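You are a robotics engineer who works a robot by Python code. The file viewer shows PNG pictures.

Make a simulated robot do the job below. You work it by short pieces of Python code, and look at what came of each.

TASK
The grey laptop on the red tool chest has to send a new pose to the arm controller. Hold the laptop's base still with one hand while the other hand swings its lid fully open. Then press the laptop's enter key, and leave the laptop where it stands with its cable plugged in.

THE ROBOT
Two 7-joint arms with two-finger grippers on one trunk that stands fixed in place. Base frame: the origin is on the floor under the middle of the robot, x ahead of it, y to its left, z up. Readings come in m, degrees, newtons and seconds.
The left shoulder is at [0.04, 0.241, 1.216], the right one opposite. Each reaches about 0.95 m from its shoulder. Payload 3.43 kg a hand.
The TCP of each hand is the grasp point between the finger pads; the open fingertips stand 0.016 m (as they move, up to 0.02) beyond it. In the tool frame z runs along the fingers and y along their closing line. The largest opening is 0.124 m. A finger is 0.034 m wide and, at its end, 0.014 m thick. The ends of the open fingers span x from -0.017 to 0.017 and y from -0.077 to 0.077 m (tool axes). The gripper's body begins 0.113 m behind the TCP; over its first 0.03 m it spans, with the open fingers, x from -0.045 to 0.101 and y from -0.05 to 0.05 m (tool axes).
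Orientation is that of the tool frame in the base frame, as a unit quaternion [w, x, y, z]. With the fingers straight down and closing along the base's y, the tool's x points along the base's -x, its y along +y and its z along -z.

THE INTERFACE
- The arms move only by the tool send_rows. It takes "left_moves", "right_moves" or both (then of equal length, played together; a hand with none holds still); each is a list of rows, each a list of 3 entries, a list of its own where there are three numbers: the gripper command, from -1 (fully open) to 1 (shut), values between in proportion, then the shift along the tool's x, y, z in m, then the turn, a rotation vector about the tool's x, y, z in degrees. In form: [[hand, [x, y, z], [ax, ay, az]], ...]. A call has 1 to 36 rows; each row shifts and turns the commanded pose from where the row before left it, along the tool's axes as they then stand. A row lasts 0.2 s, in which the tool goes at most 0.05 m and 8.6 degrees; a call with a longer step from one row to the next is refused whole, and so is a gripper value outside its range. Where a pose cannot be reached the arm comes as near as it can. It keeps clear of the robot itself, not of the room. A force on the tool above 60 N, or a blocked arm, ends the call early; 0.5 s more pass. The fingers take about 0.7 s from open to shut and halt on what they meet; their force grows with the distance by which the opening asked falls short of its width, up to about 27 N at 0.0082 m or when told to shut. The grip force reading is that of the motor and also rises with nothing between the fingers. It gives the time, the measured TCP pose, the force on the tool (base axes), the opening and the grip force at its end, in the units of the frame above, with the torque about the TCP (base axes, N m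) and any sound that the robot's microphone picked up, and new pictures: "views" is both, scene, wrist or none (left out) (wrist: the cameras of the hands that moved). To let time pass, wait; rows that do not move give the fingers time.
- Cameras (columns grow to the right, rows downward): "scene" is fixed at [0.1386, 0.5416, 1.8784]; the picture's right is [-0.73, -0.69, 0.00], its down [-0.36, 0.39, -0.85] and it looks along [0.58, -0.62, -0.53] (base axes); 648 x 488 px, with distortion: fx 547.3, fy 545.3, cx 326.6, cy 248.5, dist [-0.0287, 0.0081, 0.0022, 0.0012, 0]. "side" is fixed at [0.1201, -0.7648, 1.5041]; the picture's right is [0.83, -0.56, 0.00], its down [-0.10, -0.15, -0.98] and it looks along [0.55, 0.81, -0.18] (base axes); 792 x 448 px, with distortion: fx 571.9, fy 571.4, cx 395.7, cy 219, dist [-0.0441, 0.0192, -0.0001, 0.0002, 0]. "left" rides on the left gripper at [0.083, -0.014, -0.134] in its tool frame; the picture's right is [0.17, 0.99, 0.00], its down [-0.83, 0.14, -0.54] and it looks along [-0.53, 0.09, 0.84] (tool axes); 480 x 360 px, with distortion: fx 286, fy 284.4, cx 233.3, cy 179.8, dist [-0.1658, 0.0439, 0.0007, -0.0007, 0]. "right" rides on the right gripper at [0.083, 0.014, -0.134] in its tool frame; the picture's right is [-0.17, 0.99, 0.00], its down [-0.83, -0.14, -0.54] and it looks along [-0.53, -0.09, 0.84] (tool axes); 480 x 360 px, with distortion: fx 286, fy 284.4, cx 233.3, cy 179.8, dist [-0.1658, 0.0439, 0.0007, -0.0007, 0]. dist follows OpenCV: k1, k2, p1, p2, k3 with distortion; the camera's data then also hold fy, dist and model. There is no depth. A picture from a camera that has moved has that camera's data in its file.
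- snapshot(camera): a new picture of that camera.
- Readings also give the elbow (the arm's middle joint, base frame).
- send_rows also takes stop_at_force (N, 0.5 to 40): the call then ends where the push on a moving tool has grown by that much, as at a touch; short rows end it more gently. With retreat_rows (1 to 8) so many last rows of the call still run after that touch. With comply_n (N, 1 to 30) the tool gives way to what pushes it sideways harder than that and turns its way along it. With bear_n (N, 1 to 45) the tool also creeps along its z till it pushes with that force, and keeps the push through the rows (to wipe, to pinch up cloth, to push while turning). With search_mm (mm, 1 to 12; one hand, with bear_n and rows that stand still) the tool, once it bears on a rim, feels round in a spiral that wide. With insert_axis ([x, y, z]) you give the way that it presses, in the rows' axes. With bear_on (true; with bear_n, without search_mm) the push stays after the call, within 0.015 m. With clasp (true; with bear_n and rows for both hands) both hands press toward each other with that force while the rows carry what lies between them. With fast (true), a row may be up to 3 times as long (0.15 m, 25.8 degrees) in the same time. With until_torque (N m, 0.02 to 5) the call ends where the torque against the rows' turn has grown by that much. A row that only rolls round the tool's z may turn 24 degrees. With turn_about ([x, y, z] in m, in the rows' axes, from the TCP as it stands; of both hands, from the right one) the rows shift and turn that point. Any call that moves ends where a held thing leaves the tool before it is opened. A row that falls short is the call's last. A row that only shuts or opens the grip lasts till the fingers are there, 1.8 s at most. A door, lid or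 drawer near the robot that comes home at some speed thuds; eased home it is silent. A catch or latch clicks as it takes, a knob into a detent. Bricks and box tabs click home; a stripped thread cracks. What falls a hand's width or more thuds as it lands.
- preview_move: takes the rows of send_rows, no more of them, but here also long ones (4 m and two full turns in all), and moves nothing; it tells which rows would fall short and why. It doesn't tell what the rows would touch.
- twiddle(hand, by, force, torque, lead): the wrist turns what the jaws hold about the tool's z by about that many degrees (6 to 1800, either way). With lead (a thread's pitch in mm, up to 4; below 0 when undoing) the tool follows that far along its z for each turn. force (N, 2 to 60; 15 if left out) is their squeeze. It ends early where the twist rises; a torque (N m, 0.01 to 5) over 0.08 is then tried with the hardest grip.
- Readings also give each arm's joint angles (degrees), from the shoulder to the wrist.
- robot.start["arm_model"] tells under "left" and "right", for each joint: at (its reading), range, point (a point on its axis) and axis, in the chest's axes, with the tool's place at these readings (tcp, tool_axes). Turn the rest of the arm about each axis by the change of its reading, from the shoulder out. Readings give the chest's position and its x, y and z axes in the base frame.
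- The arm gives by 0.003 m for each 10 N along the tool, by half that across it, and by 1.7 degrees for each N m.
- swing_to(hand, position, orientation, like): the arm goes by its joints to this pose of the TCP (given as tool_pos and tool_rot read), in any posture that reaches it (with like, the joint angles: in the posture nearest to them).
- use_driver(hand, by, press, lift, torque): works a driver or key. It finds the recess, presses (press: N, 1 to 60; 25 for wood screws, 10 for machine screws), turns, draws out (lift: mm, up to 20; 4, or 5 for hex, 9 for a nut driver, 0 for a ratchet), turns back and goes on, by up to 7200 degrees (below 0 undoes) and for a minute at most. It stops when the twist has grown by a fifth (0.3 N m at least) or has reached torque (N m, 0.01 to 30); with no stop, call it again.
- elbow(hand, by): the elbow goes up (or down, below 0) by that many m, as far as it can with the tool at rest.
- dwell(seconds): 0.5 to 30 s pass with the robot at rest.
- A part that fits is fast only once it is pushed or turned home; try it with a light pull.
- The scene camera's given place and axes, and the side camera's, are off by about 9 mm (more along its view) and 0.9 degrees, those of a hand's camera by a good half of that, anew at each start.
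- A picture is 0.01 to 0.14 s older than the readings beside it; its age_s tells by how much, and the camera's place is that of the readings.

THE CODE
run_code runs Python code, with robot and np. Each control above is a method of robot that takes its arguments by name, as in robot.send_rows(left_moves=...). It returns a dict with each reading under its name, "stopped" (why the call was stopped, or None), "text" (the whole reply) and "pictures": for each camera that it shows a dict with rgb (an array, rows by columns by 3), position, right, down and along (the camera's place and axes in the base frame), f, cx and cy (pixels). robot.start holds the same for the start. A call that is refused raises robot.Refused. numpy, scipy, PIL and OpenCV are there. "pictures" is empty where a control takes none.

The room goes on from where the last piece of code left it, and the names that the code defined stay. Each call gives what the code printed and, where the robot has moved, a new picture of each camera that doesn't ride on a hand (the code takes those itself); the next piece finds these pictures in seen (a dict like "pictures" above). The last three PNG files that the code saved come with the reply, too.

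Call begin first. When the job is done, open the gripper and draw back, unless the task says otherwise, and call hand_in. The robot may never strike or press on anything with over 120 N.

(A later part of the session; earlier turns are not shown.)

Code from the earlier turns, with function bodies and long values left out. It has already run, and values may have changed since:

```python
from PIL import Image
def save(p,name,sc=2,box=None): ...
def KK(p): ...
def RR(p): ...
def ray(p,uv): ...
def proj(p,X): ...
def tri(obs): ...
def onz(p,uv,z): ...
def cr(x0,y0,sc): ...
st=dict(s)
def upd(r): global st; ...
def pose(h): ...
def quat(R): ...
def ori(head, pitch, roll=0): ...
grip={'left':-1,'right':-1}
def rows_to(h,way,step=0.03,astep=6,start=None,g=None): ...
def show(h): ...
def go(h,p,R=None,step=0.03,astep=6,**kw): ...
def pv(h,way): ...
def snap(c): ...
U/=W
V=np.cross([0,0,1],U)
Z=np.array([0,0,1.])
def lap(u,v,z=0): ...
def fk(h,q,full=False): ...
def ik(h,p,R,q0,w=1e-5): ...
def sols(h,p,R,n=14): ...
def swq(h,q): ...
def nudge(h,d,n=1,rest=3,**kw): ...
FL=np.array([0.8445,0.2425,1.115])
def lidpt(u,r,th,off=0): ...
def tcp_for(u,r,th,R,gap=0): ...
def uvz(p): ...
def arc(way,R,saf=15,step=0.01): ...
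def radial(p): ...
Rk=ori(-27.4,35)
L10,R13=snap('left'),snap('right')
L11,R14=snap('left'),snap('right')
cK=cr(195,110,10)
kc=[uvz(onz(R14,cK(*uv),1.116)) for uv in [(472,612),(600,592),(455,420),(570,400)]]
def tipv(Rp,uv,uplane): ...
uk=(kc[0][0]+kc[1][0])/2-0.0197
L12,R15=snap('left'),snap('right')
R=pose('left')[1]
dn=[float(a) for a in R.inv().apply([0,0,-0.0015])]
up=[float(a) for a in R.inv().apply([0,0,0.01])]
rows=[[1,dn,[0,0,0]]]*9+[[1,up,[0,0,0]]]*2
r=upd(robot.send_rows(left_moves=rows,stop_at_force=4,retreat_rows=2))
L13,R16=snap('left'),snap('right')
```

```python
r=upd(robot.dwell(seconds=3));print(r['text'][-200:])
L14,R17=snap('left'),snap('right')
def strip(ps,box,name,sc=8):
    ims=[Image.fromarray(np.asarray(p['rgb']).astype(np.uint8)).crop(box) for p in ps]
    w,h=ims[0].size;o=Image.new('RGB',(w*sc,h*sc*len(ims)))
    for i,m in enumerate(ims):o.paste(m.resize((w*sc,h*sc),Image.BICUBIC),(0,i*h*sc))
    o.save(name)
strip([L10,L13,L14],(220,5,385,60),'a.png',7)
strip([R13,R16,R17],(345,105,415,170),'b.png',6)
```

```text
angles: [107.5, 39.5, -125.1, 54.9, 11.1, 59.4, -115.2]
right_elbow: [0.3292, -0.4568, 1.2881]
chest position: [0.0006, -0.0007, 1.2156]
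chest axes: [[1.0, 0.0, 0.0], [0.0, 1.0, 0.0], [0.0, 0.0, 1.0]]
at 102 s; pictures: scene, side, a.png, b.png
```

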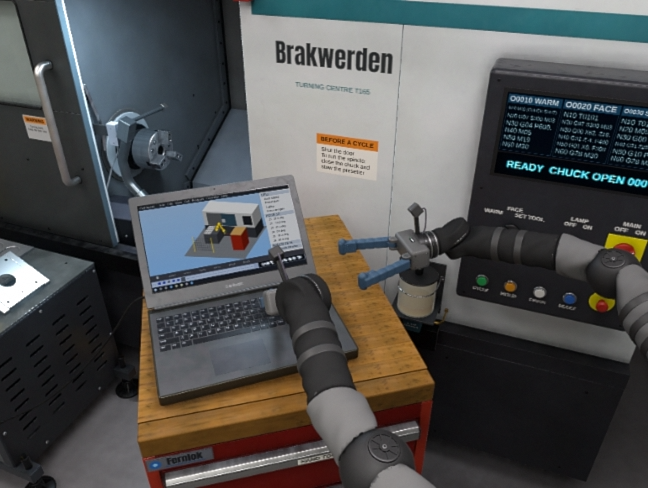

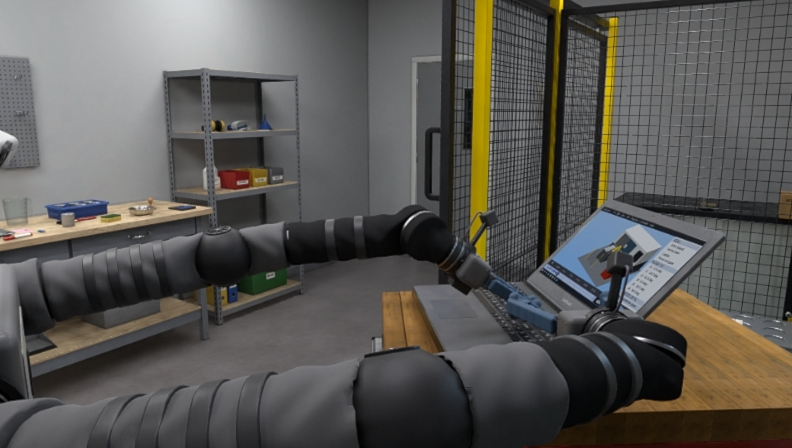

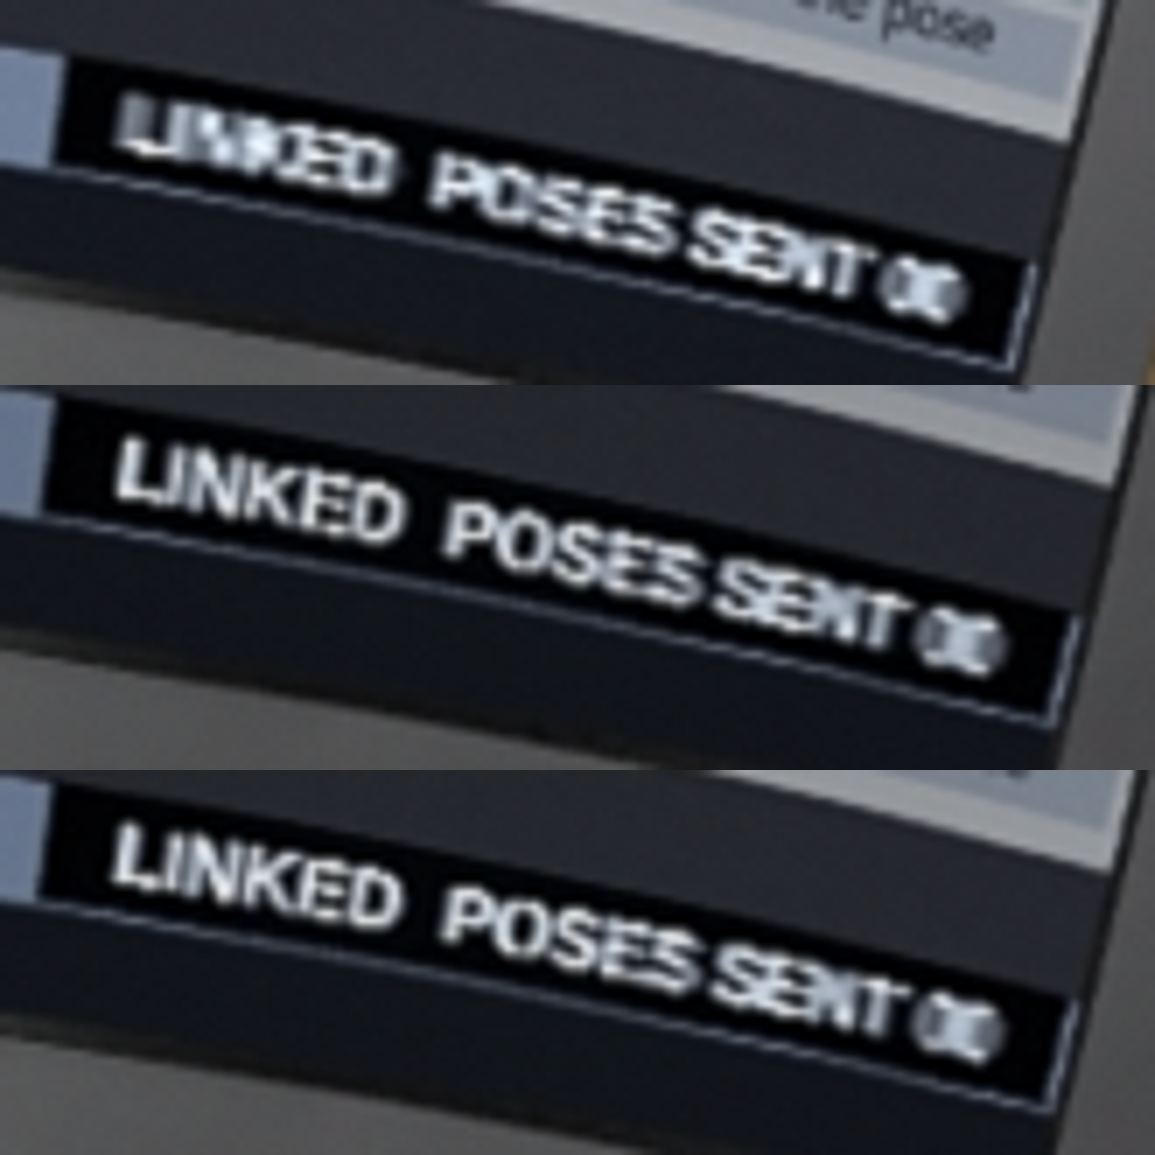

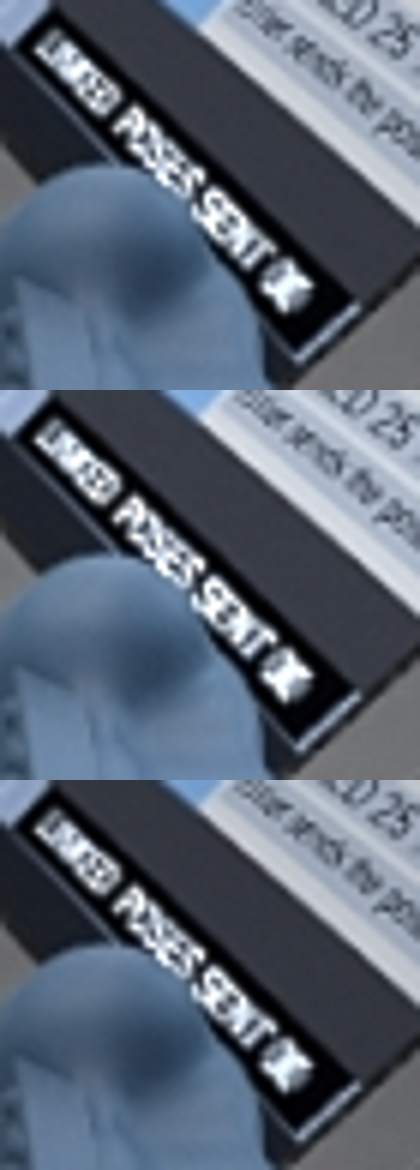

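```python
a=R13['rgb'].astype(float)[145:160,385:402].mean(2);b=R17['rgb'].astype(float)[145:160,385:402].mean(2)
print(np.abs(a-b).max(),np.abs(a-b).mean())
r=nudge('left',-V*0.08+Z*0.04-U*0.06,n=5,rest=1)
grip['right']=-1
Rv=ori(10,5)
pv('right',[(lap(0.42,0.19,0.11),ori(30,5)),(lap(0.36,0.22,0.085),Rv)])
go('right',lap(0.42,0.19,0.11),ori(30,5),step=0.02)
go('right',lap(0.36,0.22,0.085),Rv,step=0.015,stop_at_force=4)
R18=snap('right');save(R18,'r.png',3)
```

```text
61.33333333333333 5.891503267973857
left [0.8266, 0.0173, 1.1973] [-0.4, 0.3, 1.2] [0.01, -0.01, -0.01] None
every row is in reach
right t 105.4 p [ 0.82   -0.2185  1.2268] z [ 0.8617  0.4996 -0.0887] x [0.0777 0.0428 0.9961] F [0.0, -0.2, -0.5] T [0.01, 0.0, 0.04] w 0.1235 
   q [103.1, 46.5, -106.1, 79.4, 31.3, -1.3, -110.5] el [0.3095, -0.487, 1.2687] stopped None
right t 108.9 p [ 0.8737 -0.1774  1.1997] z [ 0.9814  0.1714 -0.0866] x [0.0852 0.0159 0.9962] F [-0.8, 0.4, 0.1] T [0.03, 0.02, 0.02] w 0.1235 
   q [84.2, 32.9, -79.2, 74.8, 21.9, -38.2, -99.4] el [0.3624, -0.4148, 1.1899] stopped None
at 109 s; pictures: scene, side, r.png
```

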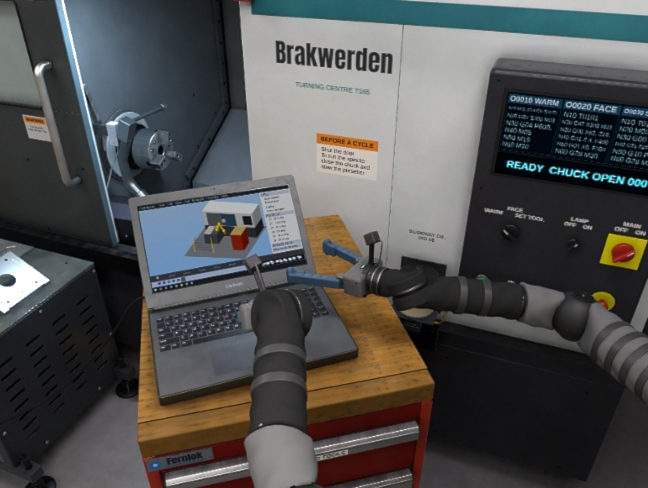

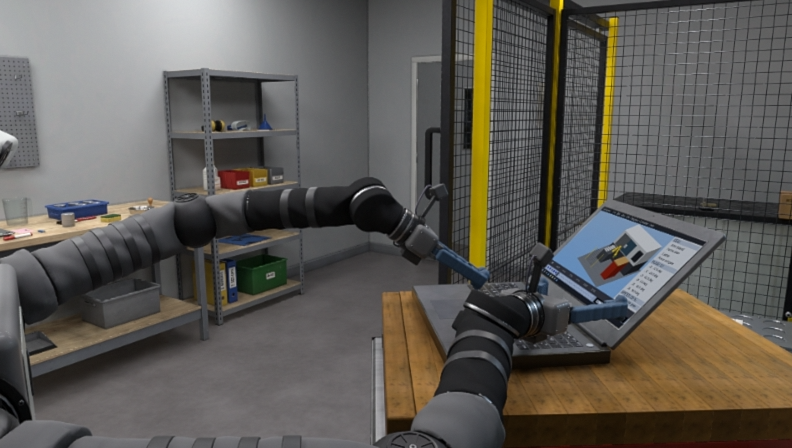

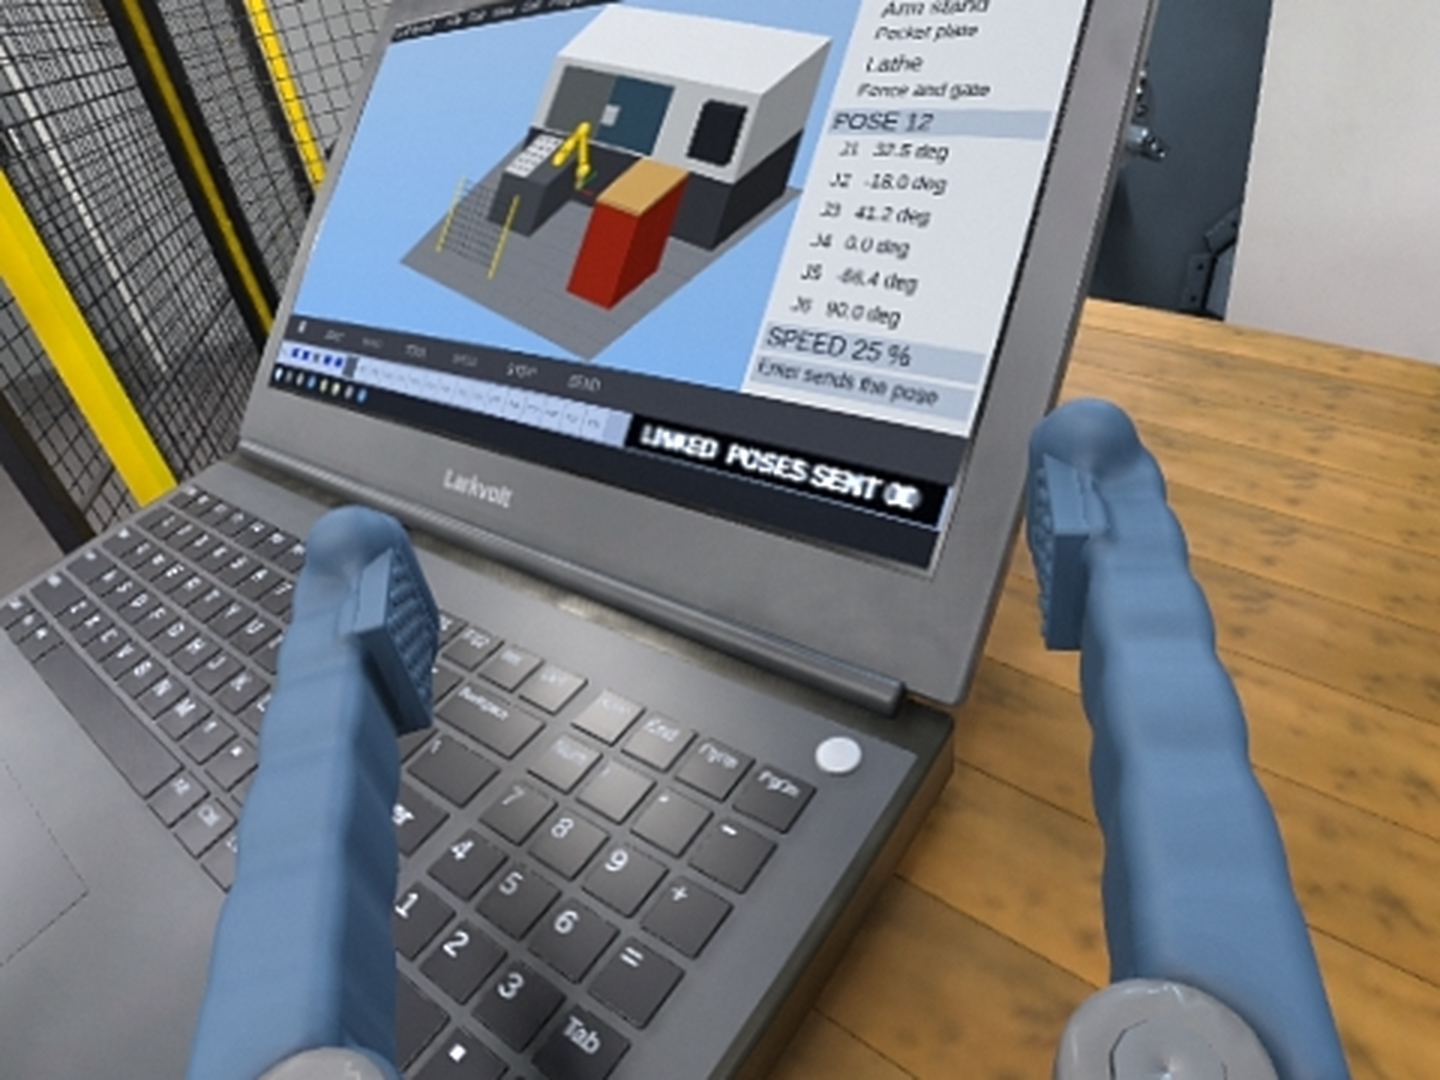

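```python
go('right',lap(0.372,0.255,0.085),ori(5,5),step=0.01,stop_at_force=3)
R19=snap('right');save(R19,'r.png',3)
strip([R18,R19],(200,120,360,200),'a.png',7)
```

```text
right t 111.0 p [ 0.8988 -0.2052  1.1999] z [ 0.9923  0.0859 -0.0891] x [0.0888 0.0081 0.996 ] F [-0.2, -0.3, 0.6] T [0.03, 0.02, -0.01] w 0.1235 
   q [84.6, 30.0, -78.9, 67.2, 20.8, -38.3, -99.1] el [0.3718, -0.3969, 1.1917] stopped None
at 111 s; pictures: scene, side, r.png, a.png
```

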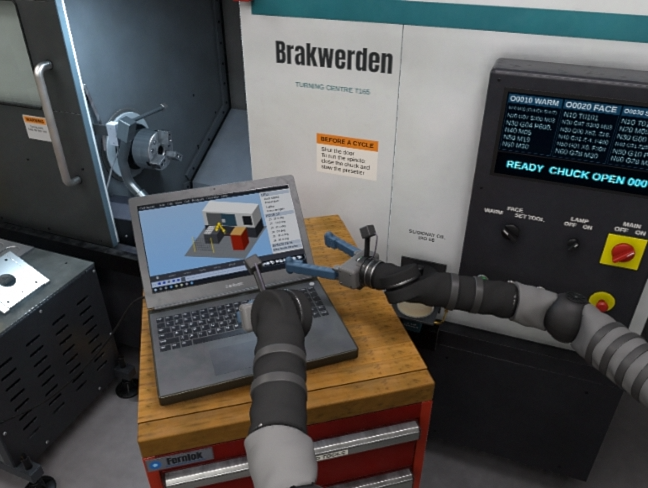

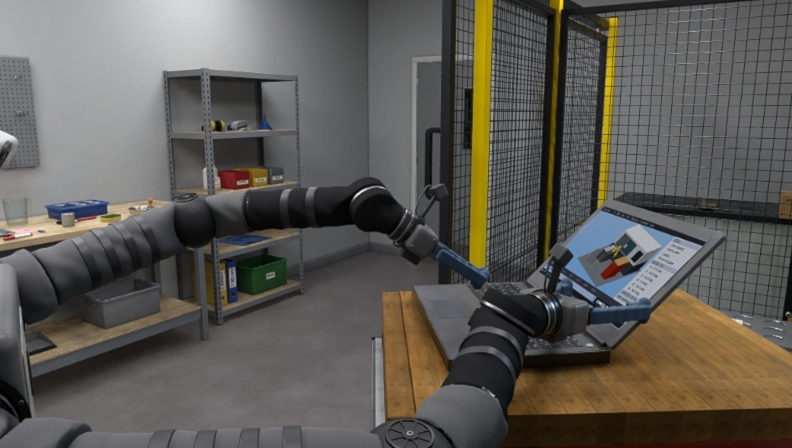

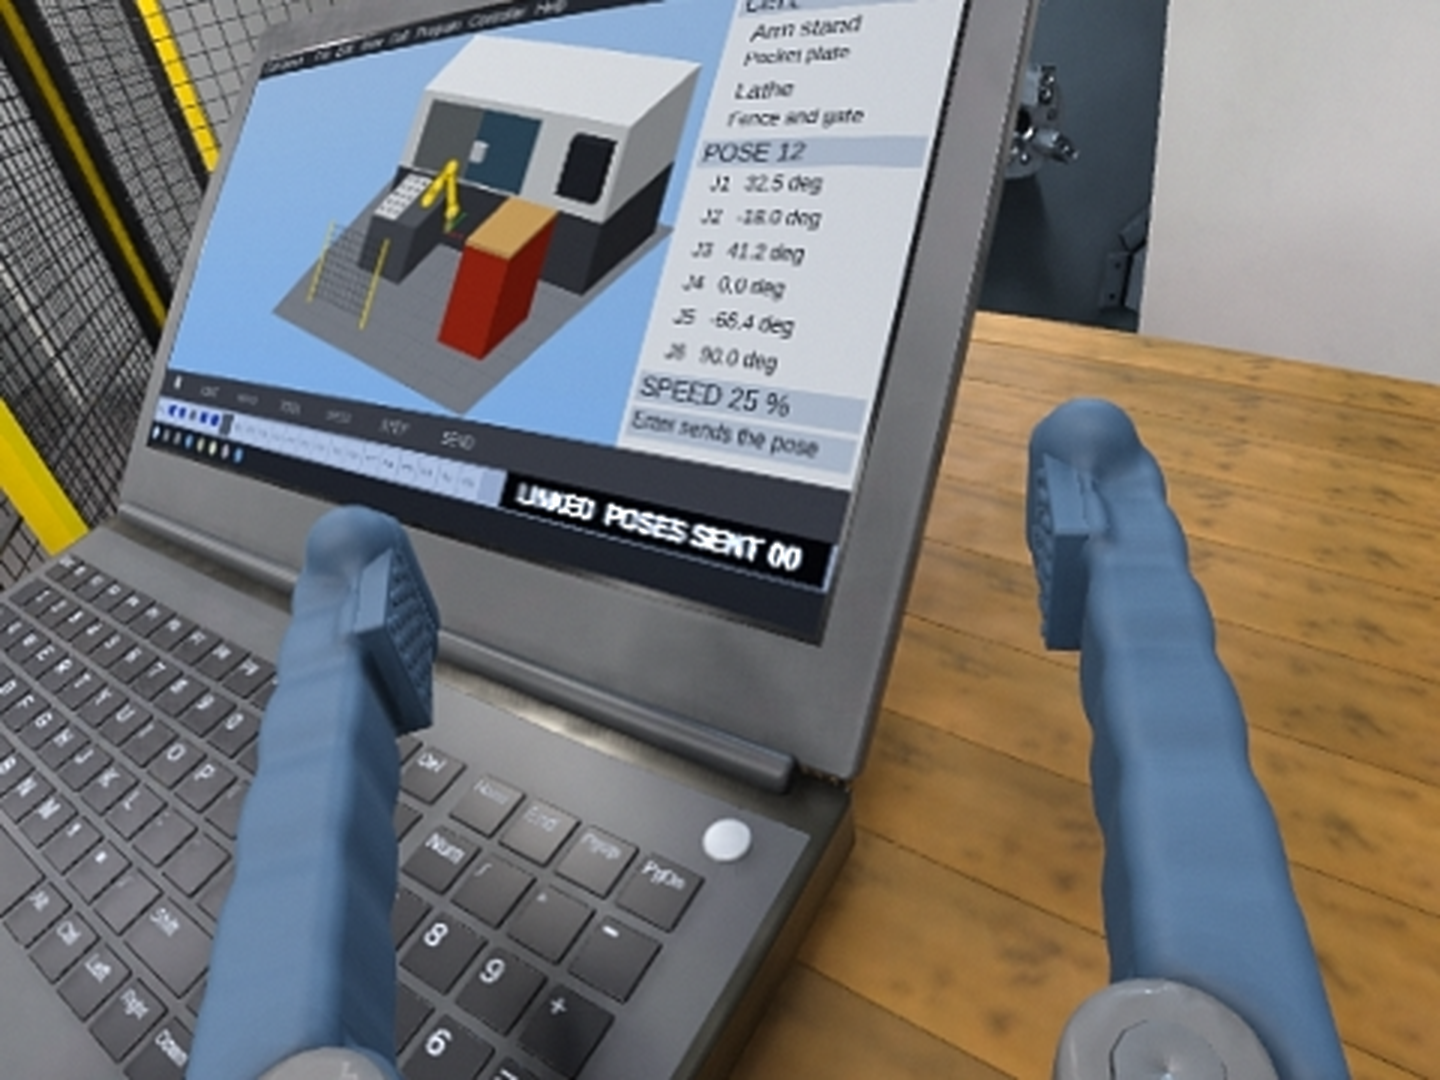

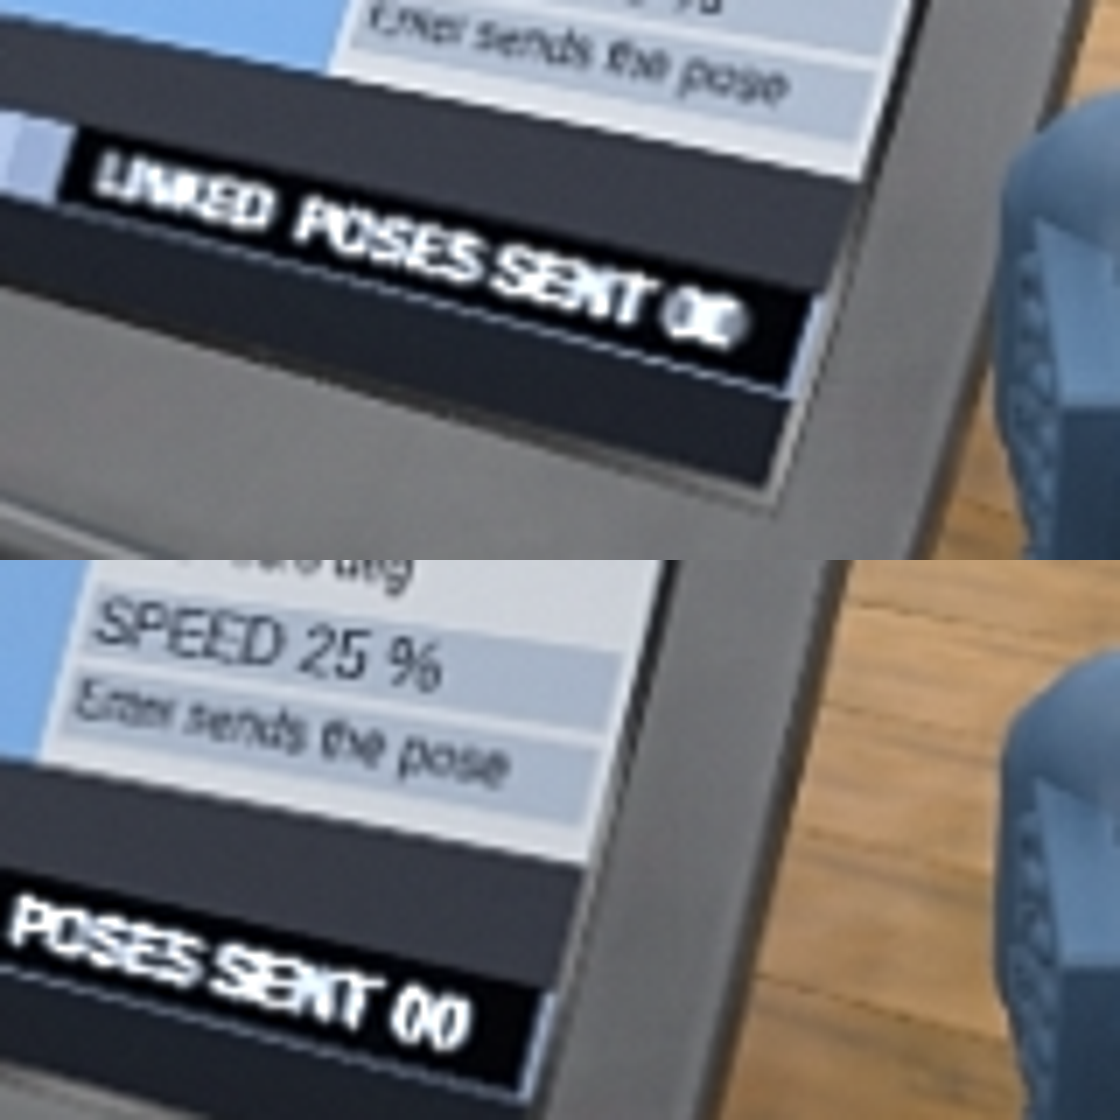

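```python
go('right',lap(0.43,0.19,0.105),ori(25,5),step=0.02)
go('right',lap(0.43,0.16,0.095),ori(60,5),step=0.02)
Rk2=ori(-27.4,36,18)
cb=np.array([-0.011,0.010,0.010])
key=lap(0.268,0.170,0)
zc=1.137+Rk.apply([-0.011,0,0.010])[2]   # ball centre height when it touches the deck
def hov(h): 
    k=key.copy();k[2]=zc+h;return k-Rk2.apply(cb)
pv('left',[(hov(0.04),Rk2),(hov(0.01),Rk2),(hov(-0.006),Rk2)])
go('left',hov(0.04),Rk2,step=0.02)
go('left',hov(0.009),Rk2,step=0.005,stop_at_force=2.5)
L15,R20=snap('left'),snap('right');save(L15,'l.png',3);save(R20,'r.png',10,(195,110,295,200));save(R20,'r0.png',2)
```

```text
right t 112.6 p [ 0.8173 -0.2271  1.2183] z [ 0.9042  0.4188 -0.0837] x [0.0764 0.0342 0.9965] F [-0.6, 0.3, -0.3] T [0.03, -0.02, 0.03] w 0.1235 
   q [94.2, 48.7, -92.8, 83.7, 33.7, -13.2, -113.9] el [0.3064, -0.4938, 1.2321] stopped None
right t 114.6 p [ 0.7889 -0.2128  1.2097] z [ 0.4927  0.8652 -0.0927] x [0.0416 0.083  0.9957] F [0.1, -0.3, -0.7] T [0.05, -0.03, -0.01] w 0.1235 
   q [106.7, 37.6, -126.1, 53.0, 12.7, 60.4, -117.0] el [0.3397, -0.4469, 1.2863] stopped None
every row is in reach
left t 116.7 p [ 0.8751 -0.066   1.1778] z [ 0.7172 -0.3733 -0.5884] x [ 0.3575 -0.5276  0.7706] F [-0.4, -0.3, -0.4] T [0.0, 0.0, 0.0] w 0.0003 
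   q [99.2, -14.4, -90.8, 7.4, -93.4, 52.2, -38.9] el [0.3827, 0.1233, 1.2678] stopped None
left t 118.4 p [ 0.8761 -0.0676  1.1494] z [ 0.7232 -0.3665 -0.5854] x [ 0.3538 -0.5314  0.7697] F [0.3, -0.1, -0.6] T [0.02, 0.01, -0.03] w 0.0003 
   q [97.5, -8.5, -94.6, 20.7, -97.3, 47.5, -27.3] el [0.3948, 0.1588, 1.2604] stopped None
at 118 s; pictures: scene, side, l.png, r.png, r0.png
```

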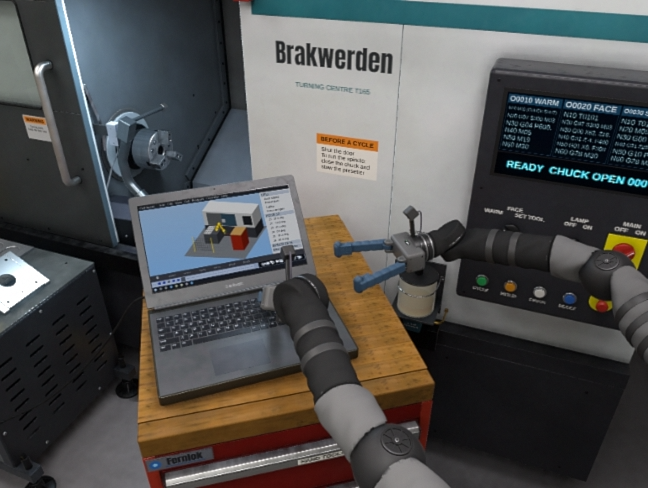

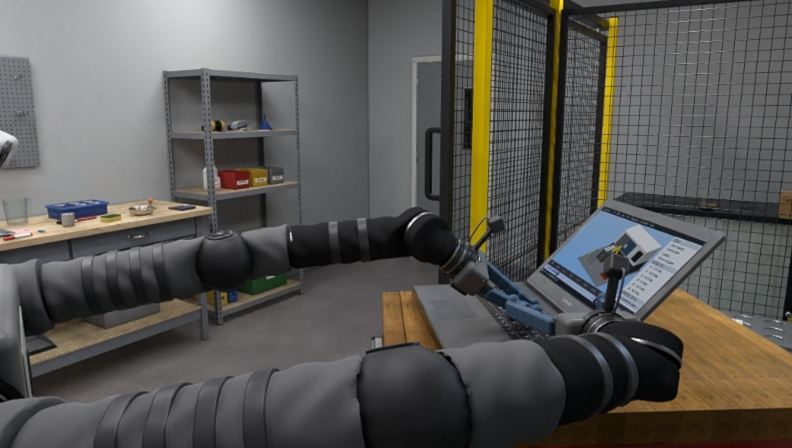

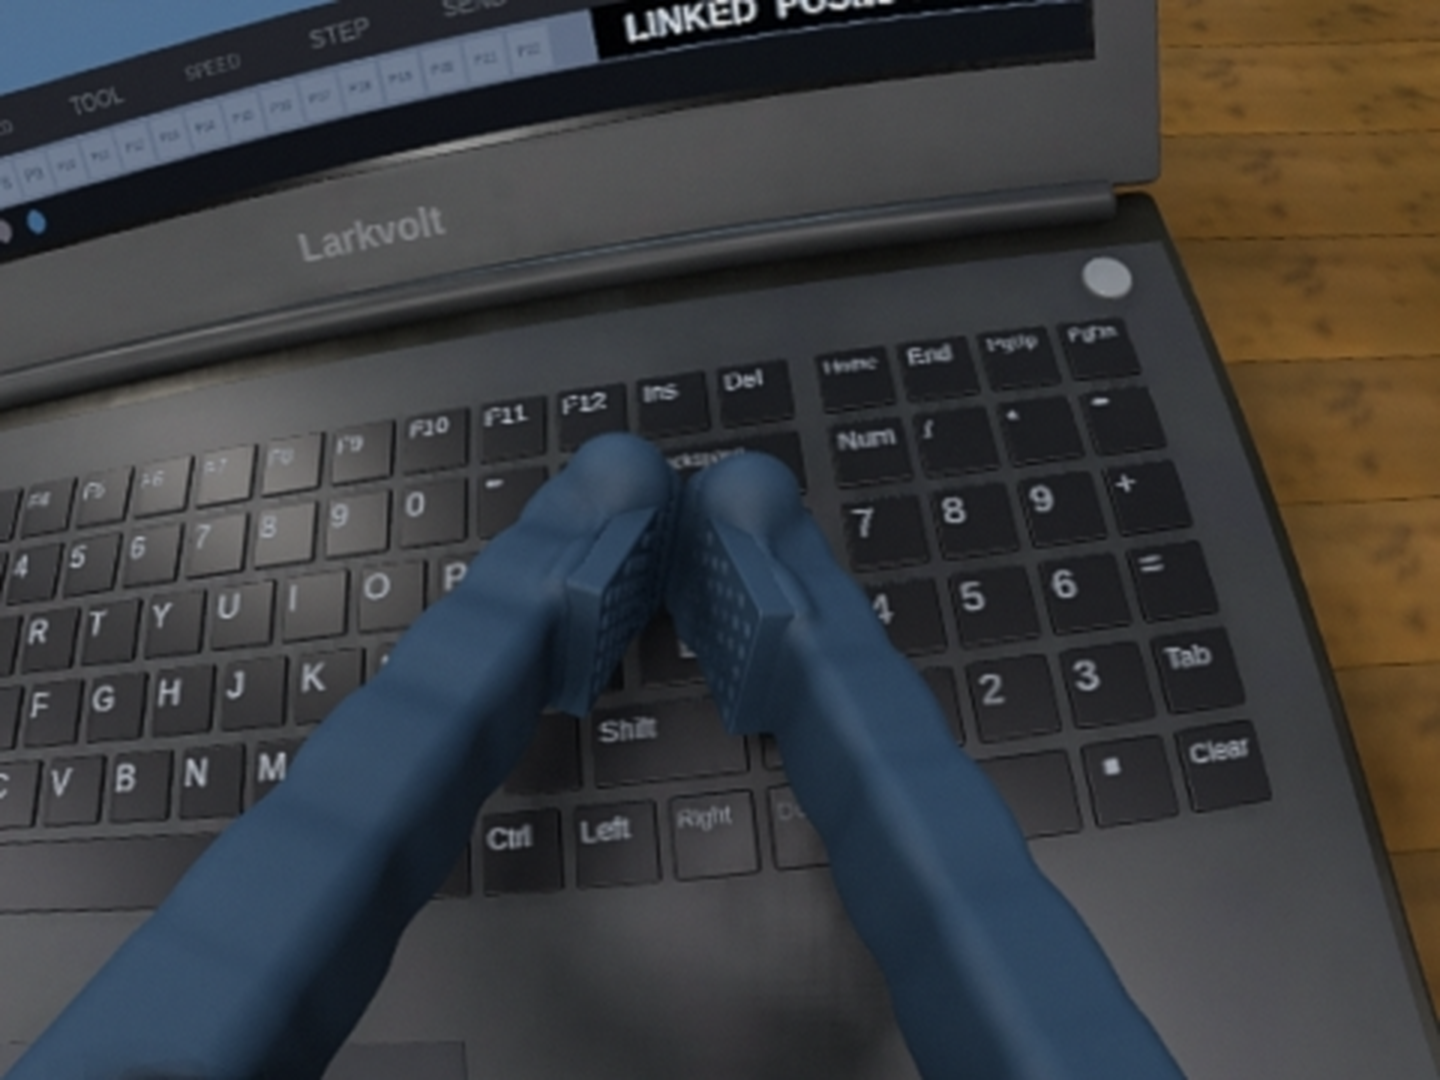

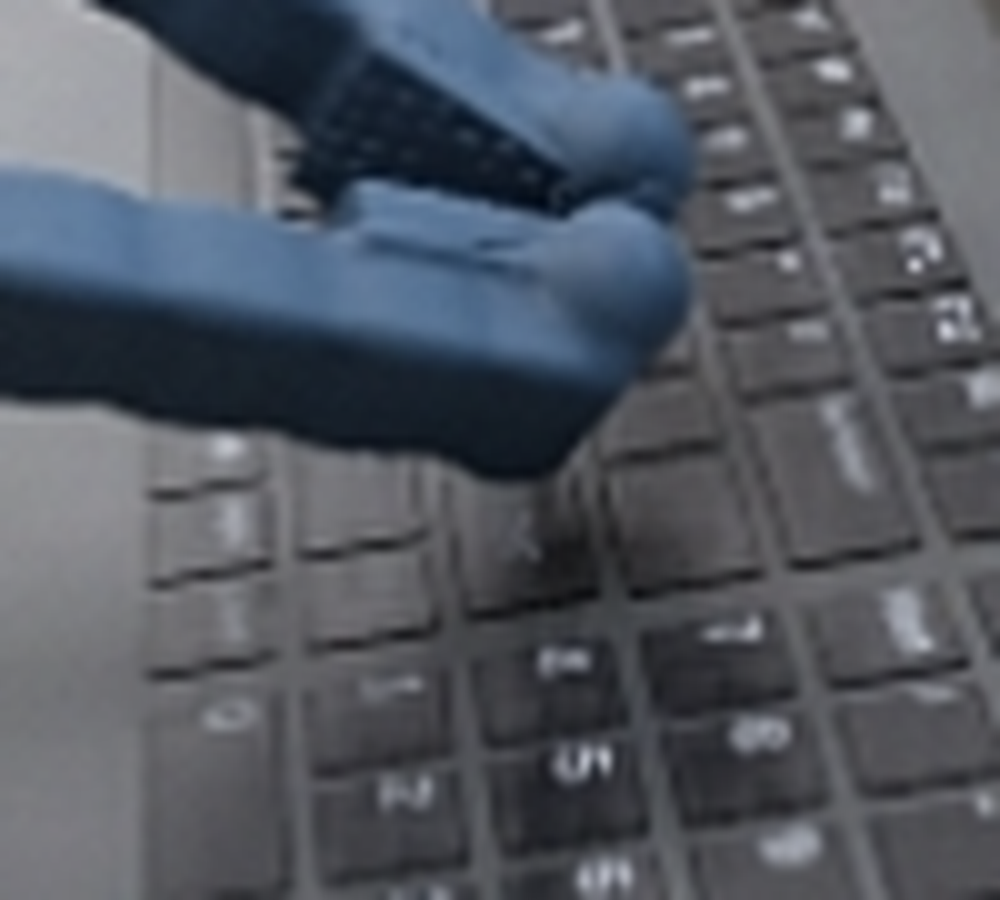

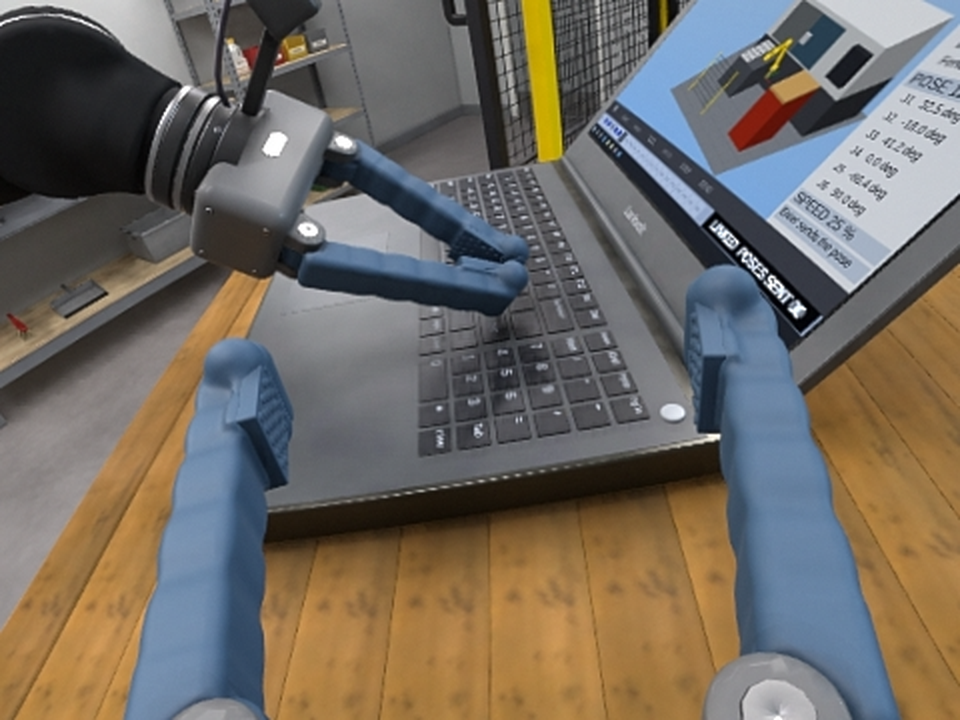

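```python
def dig(p): return p['rgb'].astype(float)[146:163,392:408].mean(2)
base=dig(R20);frames=[R20];log=[]
r=nudge('left',-Z*0.003,n=2,rest=2)
for i in range(14):
    r=nudge('left',-Z*0.001,n=1,rest=2)
    p=snap('right');frames.append(p);d=np.abs(dig(p)-base)
    snd=[l for l in r['text'].split('\n') if 'heard' in l]
    print('   cmd',4+i,'mm  mean',r.get('left_mean force'),snd,'digit diff',round(d.mean(),1),round(d.max()))
    if d.mean()>12 or st['left_ft_force'][2]>7 or r['stopped']: break
r=nudge('left',Z*0.025,n=2,rest=2);print([l for l in r['text'].split('\n') if 'heard' in l])
R21=snap('right');print(np.abs(dig(R21)-base).mean())
fr=frames[-7:]+[R21]
o=Image.new('RGB',(1440,900))
for i,p in enumerate(fr):
    im=Image.fromarray(p['rgb'])
    o.paste(im.crop((225,135,270,180)).resize((360,360),Image.BICUBIC),((i%4)*360,(i//4)*450))
    o.paste(im.crop((385,143,415,165)).resize((122,90),Image.BICUBIC),((i%4)*360,(i//4)*450+360))
o.save('a.png')
```

```text
left [0.8752, -0.0693, 1.1467] [0.2, -1.0, 0.6] [0.01, -0.02, -0.01] None
left [0.8754, -0.0692, 1.1453] [0.3, -0.2, 0.0] [0.01, 0.02, 0.0] None
   cmd 4 mm  mean [-0.05, -0.2, 0.07] [] digit diff 3.9 35
left [0.8758, -0.0688, 1.1433] [0.9, -0.1, -0.2] [-0.01, 0.0, -0.03] None
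   cmd 5 mm  mean [-0.44, 0.28, -0.32] [] digit diff 4.9 48
left [0.8754, -0.0703, 1.1427] [0.4, 1.1, 0.2] [0.03, -0.03, 0.0] None
   cmd 6 mm  mean [0.12, -0.05, -0.04] [] digit diff 4.5 32
left [0.8758, -0.0697, 1.1424] [-0.2, 0.1, 0.0] [0.01, 0.0, -0.02] None
   cmd 7 mm  mean [0.09, 0.18, -0.06] [] digit diff 4.2 31
left [0.8746, -0.0688, 1.1407] [0.3, 0.2, 0.5] [0.0, -0.02, 0.01] None
   cmd 8 mm  mean [0.29, 0.28, -0.27] [] digit diff 4.1 37
left [0.8752, -0.0696, 1.1404] [0.2, 0.3, 1.2] [0.01, 0.0, -0.01] None
   cmd 9 mm  mean [0.45, -0.29, 0.51] [] digit diff 4.1 37
left [0.8763, -0.0695, 1.1392] [0.8, 0.6, 0.4] [-0.04, -0.06, 0.03] None
   cmd 10 mm  mean [0.04, -0.21, 1.3] [] digit diff 4.3 33
left [0.8755, -0.0691, 1.1394] [0.1, -0.1, 1.3] [0.0, 0.01, 0.0] None
   cmd 11 mm  mean [0.67, -0.24, 2.21] ['heard: click'] digit diff 3.5 21
left [0.8754, -0.0691, 1.139] [0.2, -0.6, 4.4] [0.03, -0.02, 0.03] None
   cmd 12 mm  mean [0.61, -0.59, 3.55] [] digit diff 8.8 41
left [0.8754, -0.0691, 1.139] [0.1, -1.0, 5.2] [-0.02, -0.02, -0.02] None
   cmd 13 mm  mean [1.05, -0.13, 4.88] [] digit diff 1.9 13
left [0.8754, -0.069, 1.1389] [0.4, -0.5, 5.8] [-0.05, 0.02, 0.01] None
   cmd 14 mm  mean [0.93, -0.97, 6.3] [] digit diff 6.0 27
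left [0.8754, -0.069, 1.1389] [0.5, -1.0, 8.6] [-0.07, -0.02, 0.02] None
   cmd 15 mm  mean [0.76, -0.6, 8.01] [] digit diff 3.7 30
left [0.8755, -0.0697, 1.1585] [1.5, -0.3, 0.2] [0.02, -0.02, -0.02] None
[]
9.69730392156863
at 129 s; pictures: scene, side, a.png
```

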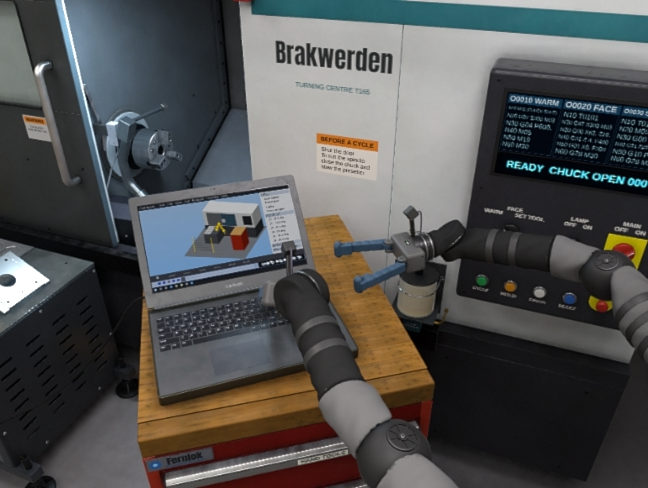

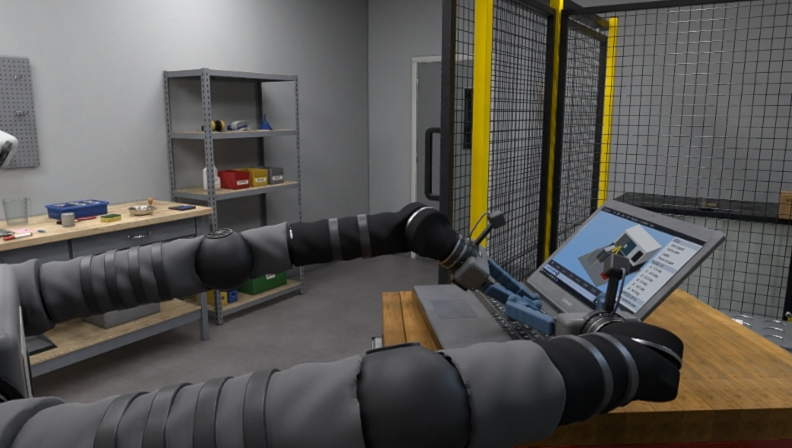

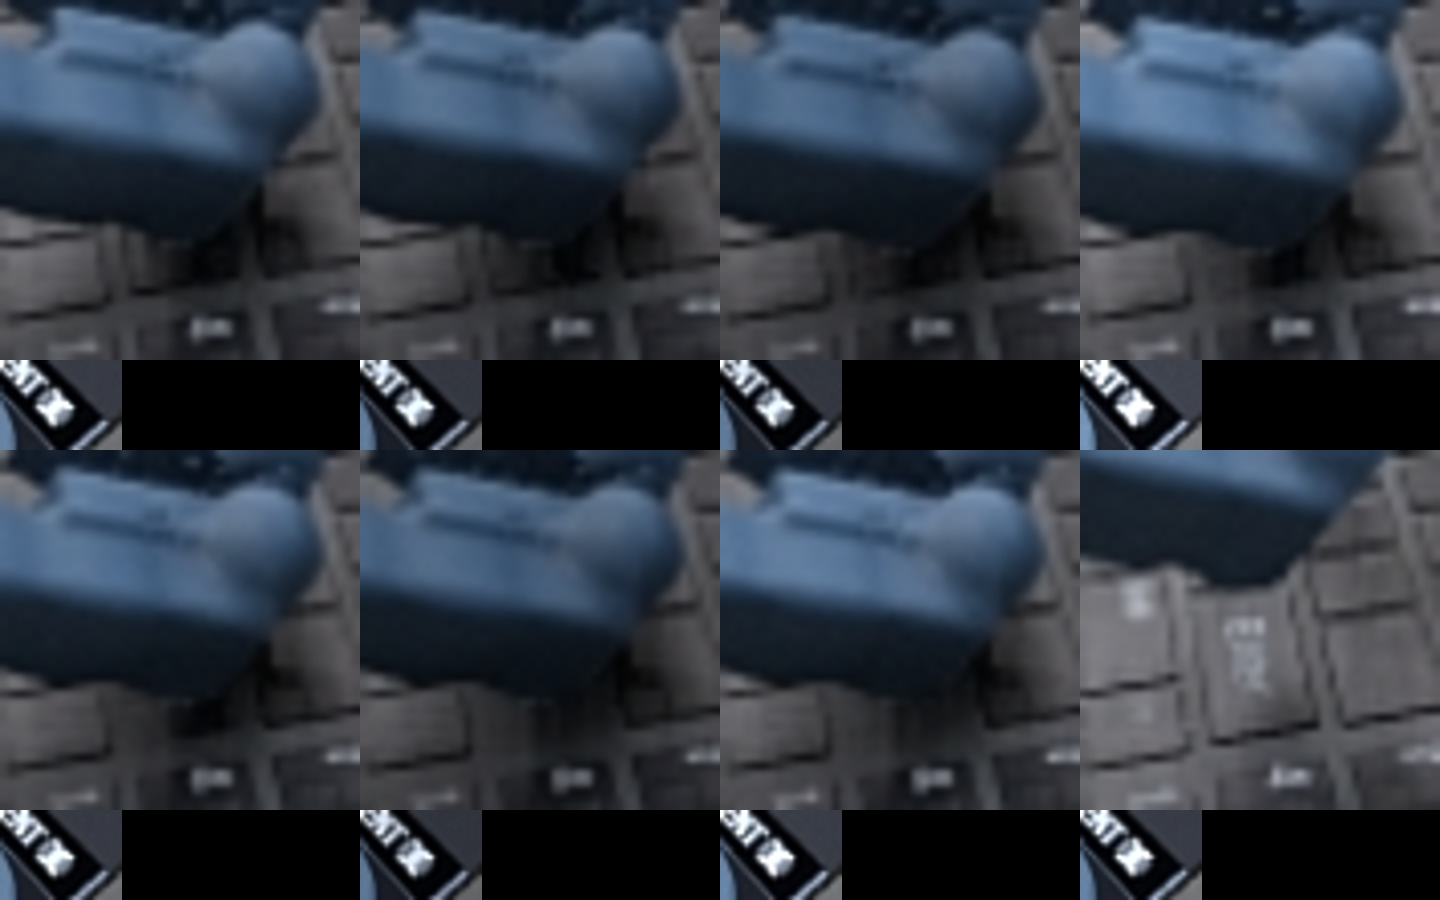

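```python
go('left',lap(0.2,0.08,0.09),ori(-27.4,25),step=0.02)
go('right',lap(0.42,0.19,0.11),ori(30,5),step=0.02)
go('right',lap(0.372,0.255,0.085),ori(5,5),step=0.015,stop_at_force=3)
R22=snap('right');save(R22,'r.png',3)
strip([R19,R22],(160,140,300,205),'a.png',8)
```

```text
left t 130.6 p [0.8239 0.0274 1.2065] z [ 0.8044 -0.4195 -0.4208] x [ 0.3728 -0.1951  0.9072] F [-0.8, 0.4, 0.1] T [0.01, 0.0, -0.04] w 0.0003 
   q [104.9, 22.9, -100.2, 71.6, -121.2, 36.9, 31.0] el [0.3789, 0.3537, 1.2986] stopped None
right t 132.6 p [ 0.8182 -0.2187  1.2263] z [ 0.8642  0.4964 -0.0822] x [0.0735 0.0371 0.9966] F [0.3, -0.1, 0.2] T [0.01, 0.02, -0.02] w 0.1235 
   q [102.1, 46.8, -104.6, 79.7, 33.3, -2.0, -112.8] el [0.3062, -0.4876, 1.2664] stopped None
right t 136.7 p [ 0.9011 -0.2041  1.1982] z [ 0.9915  0.0915 -0.0919] x [0.0915 0.0085 0.9958] F [0.7, 0.2, 0.6] T [0.02, 0.03, -0.01] w 0.1235 
   q [85.6, 30.0, -80.6, 66.8, 21.2, -38.0, -98.1] el [0.3757, -0.3994, 1.1938] stopped None
at 137 s; pictures: scene, side, r.png, a.png
```

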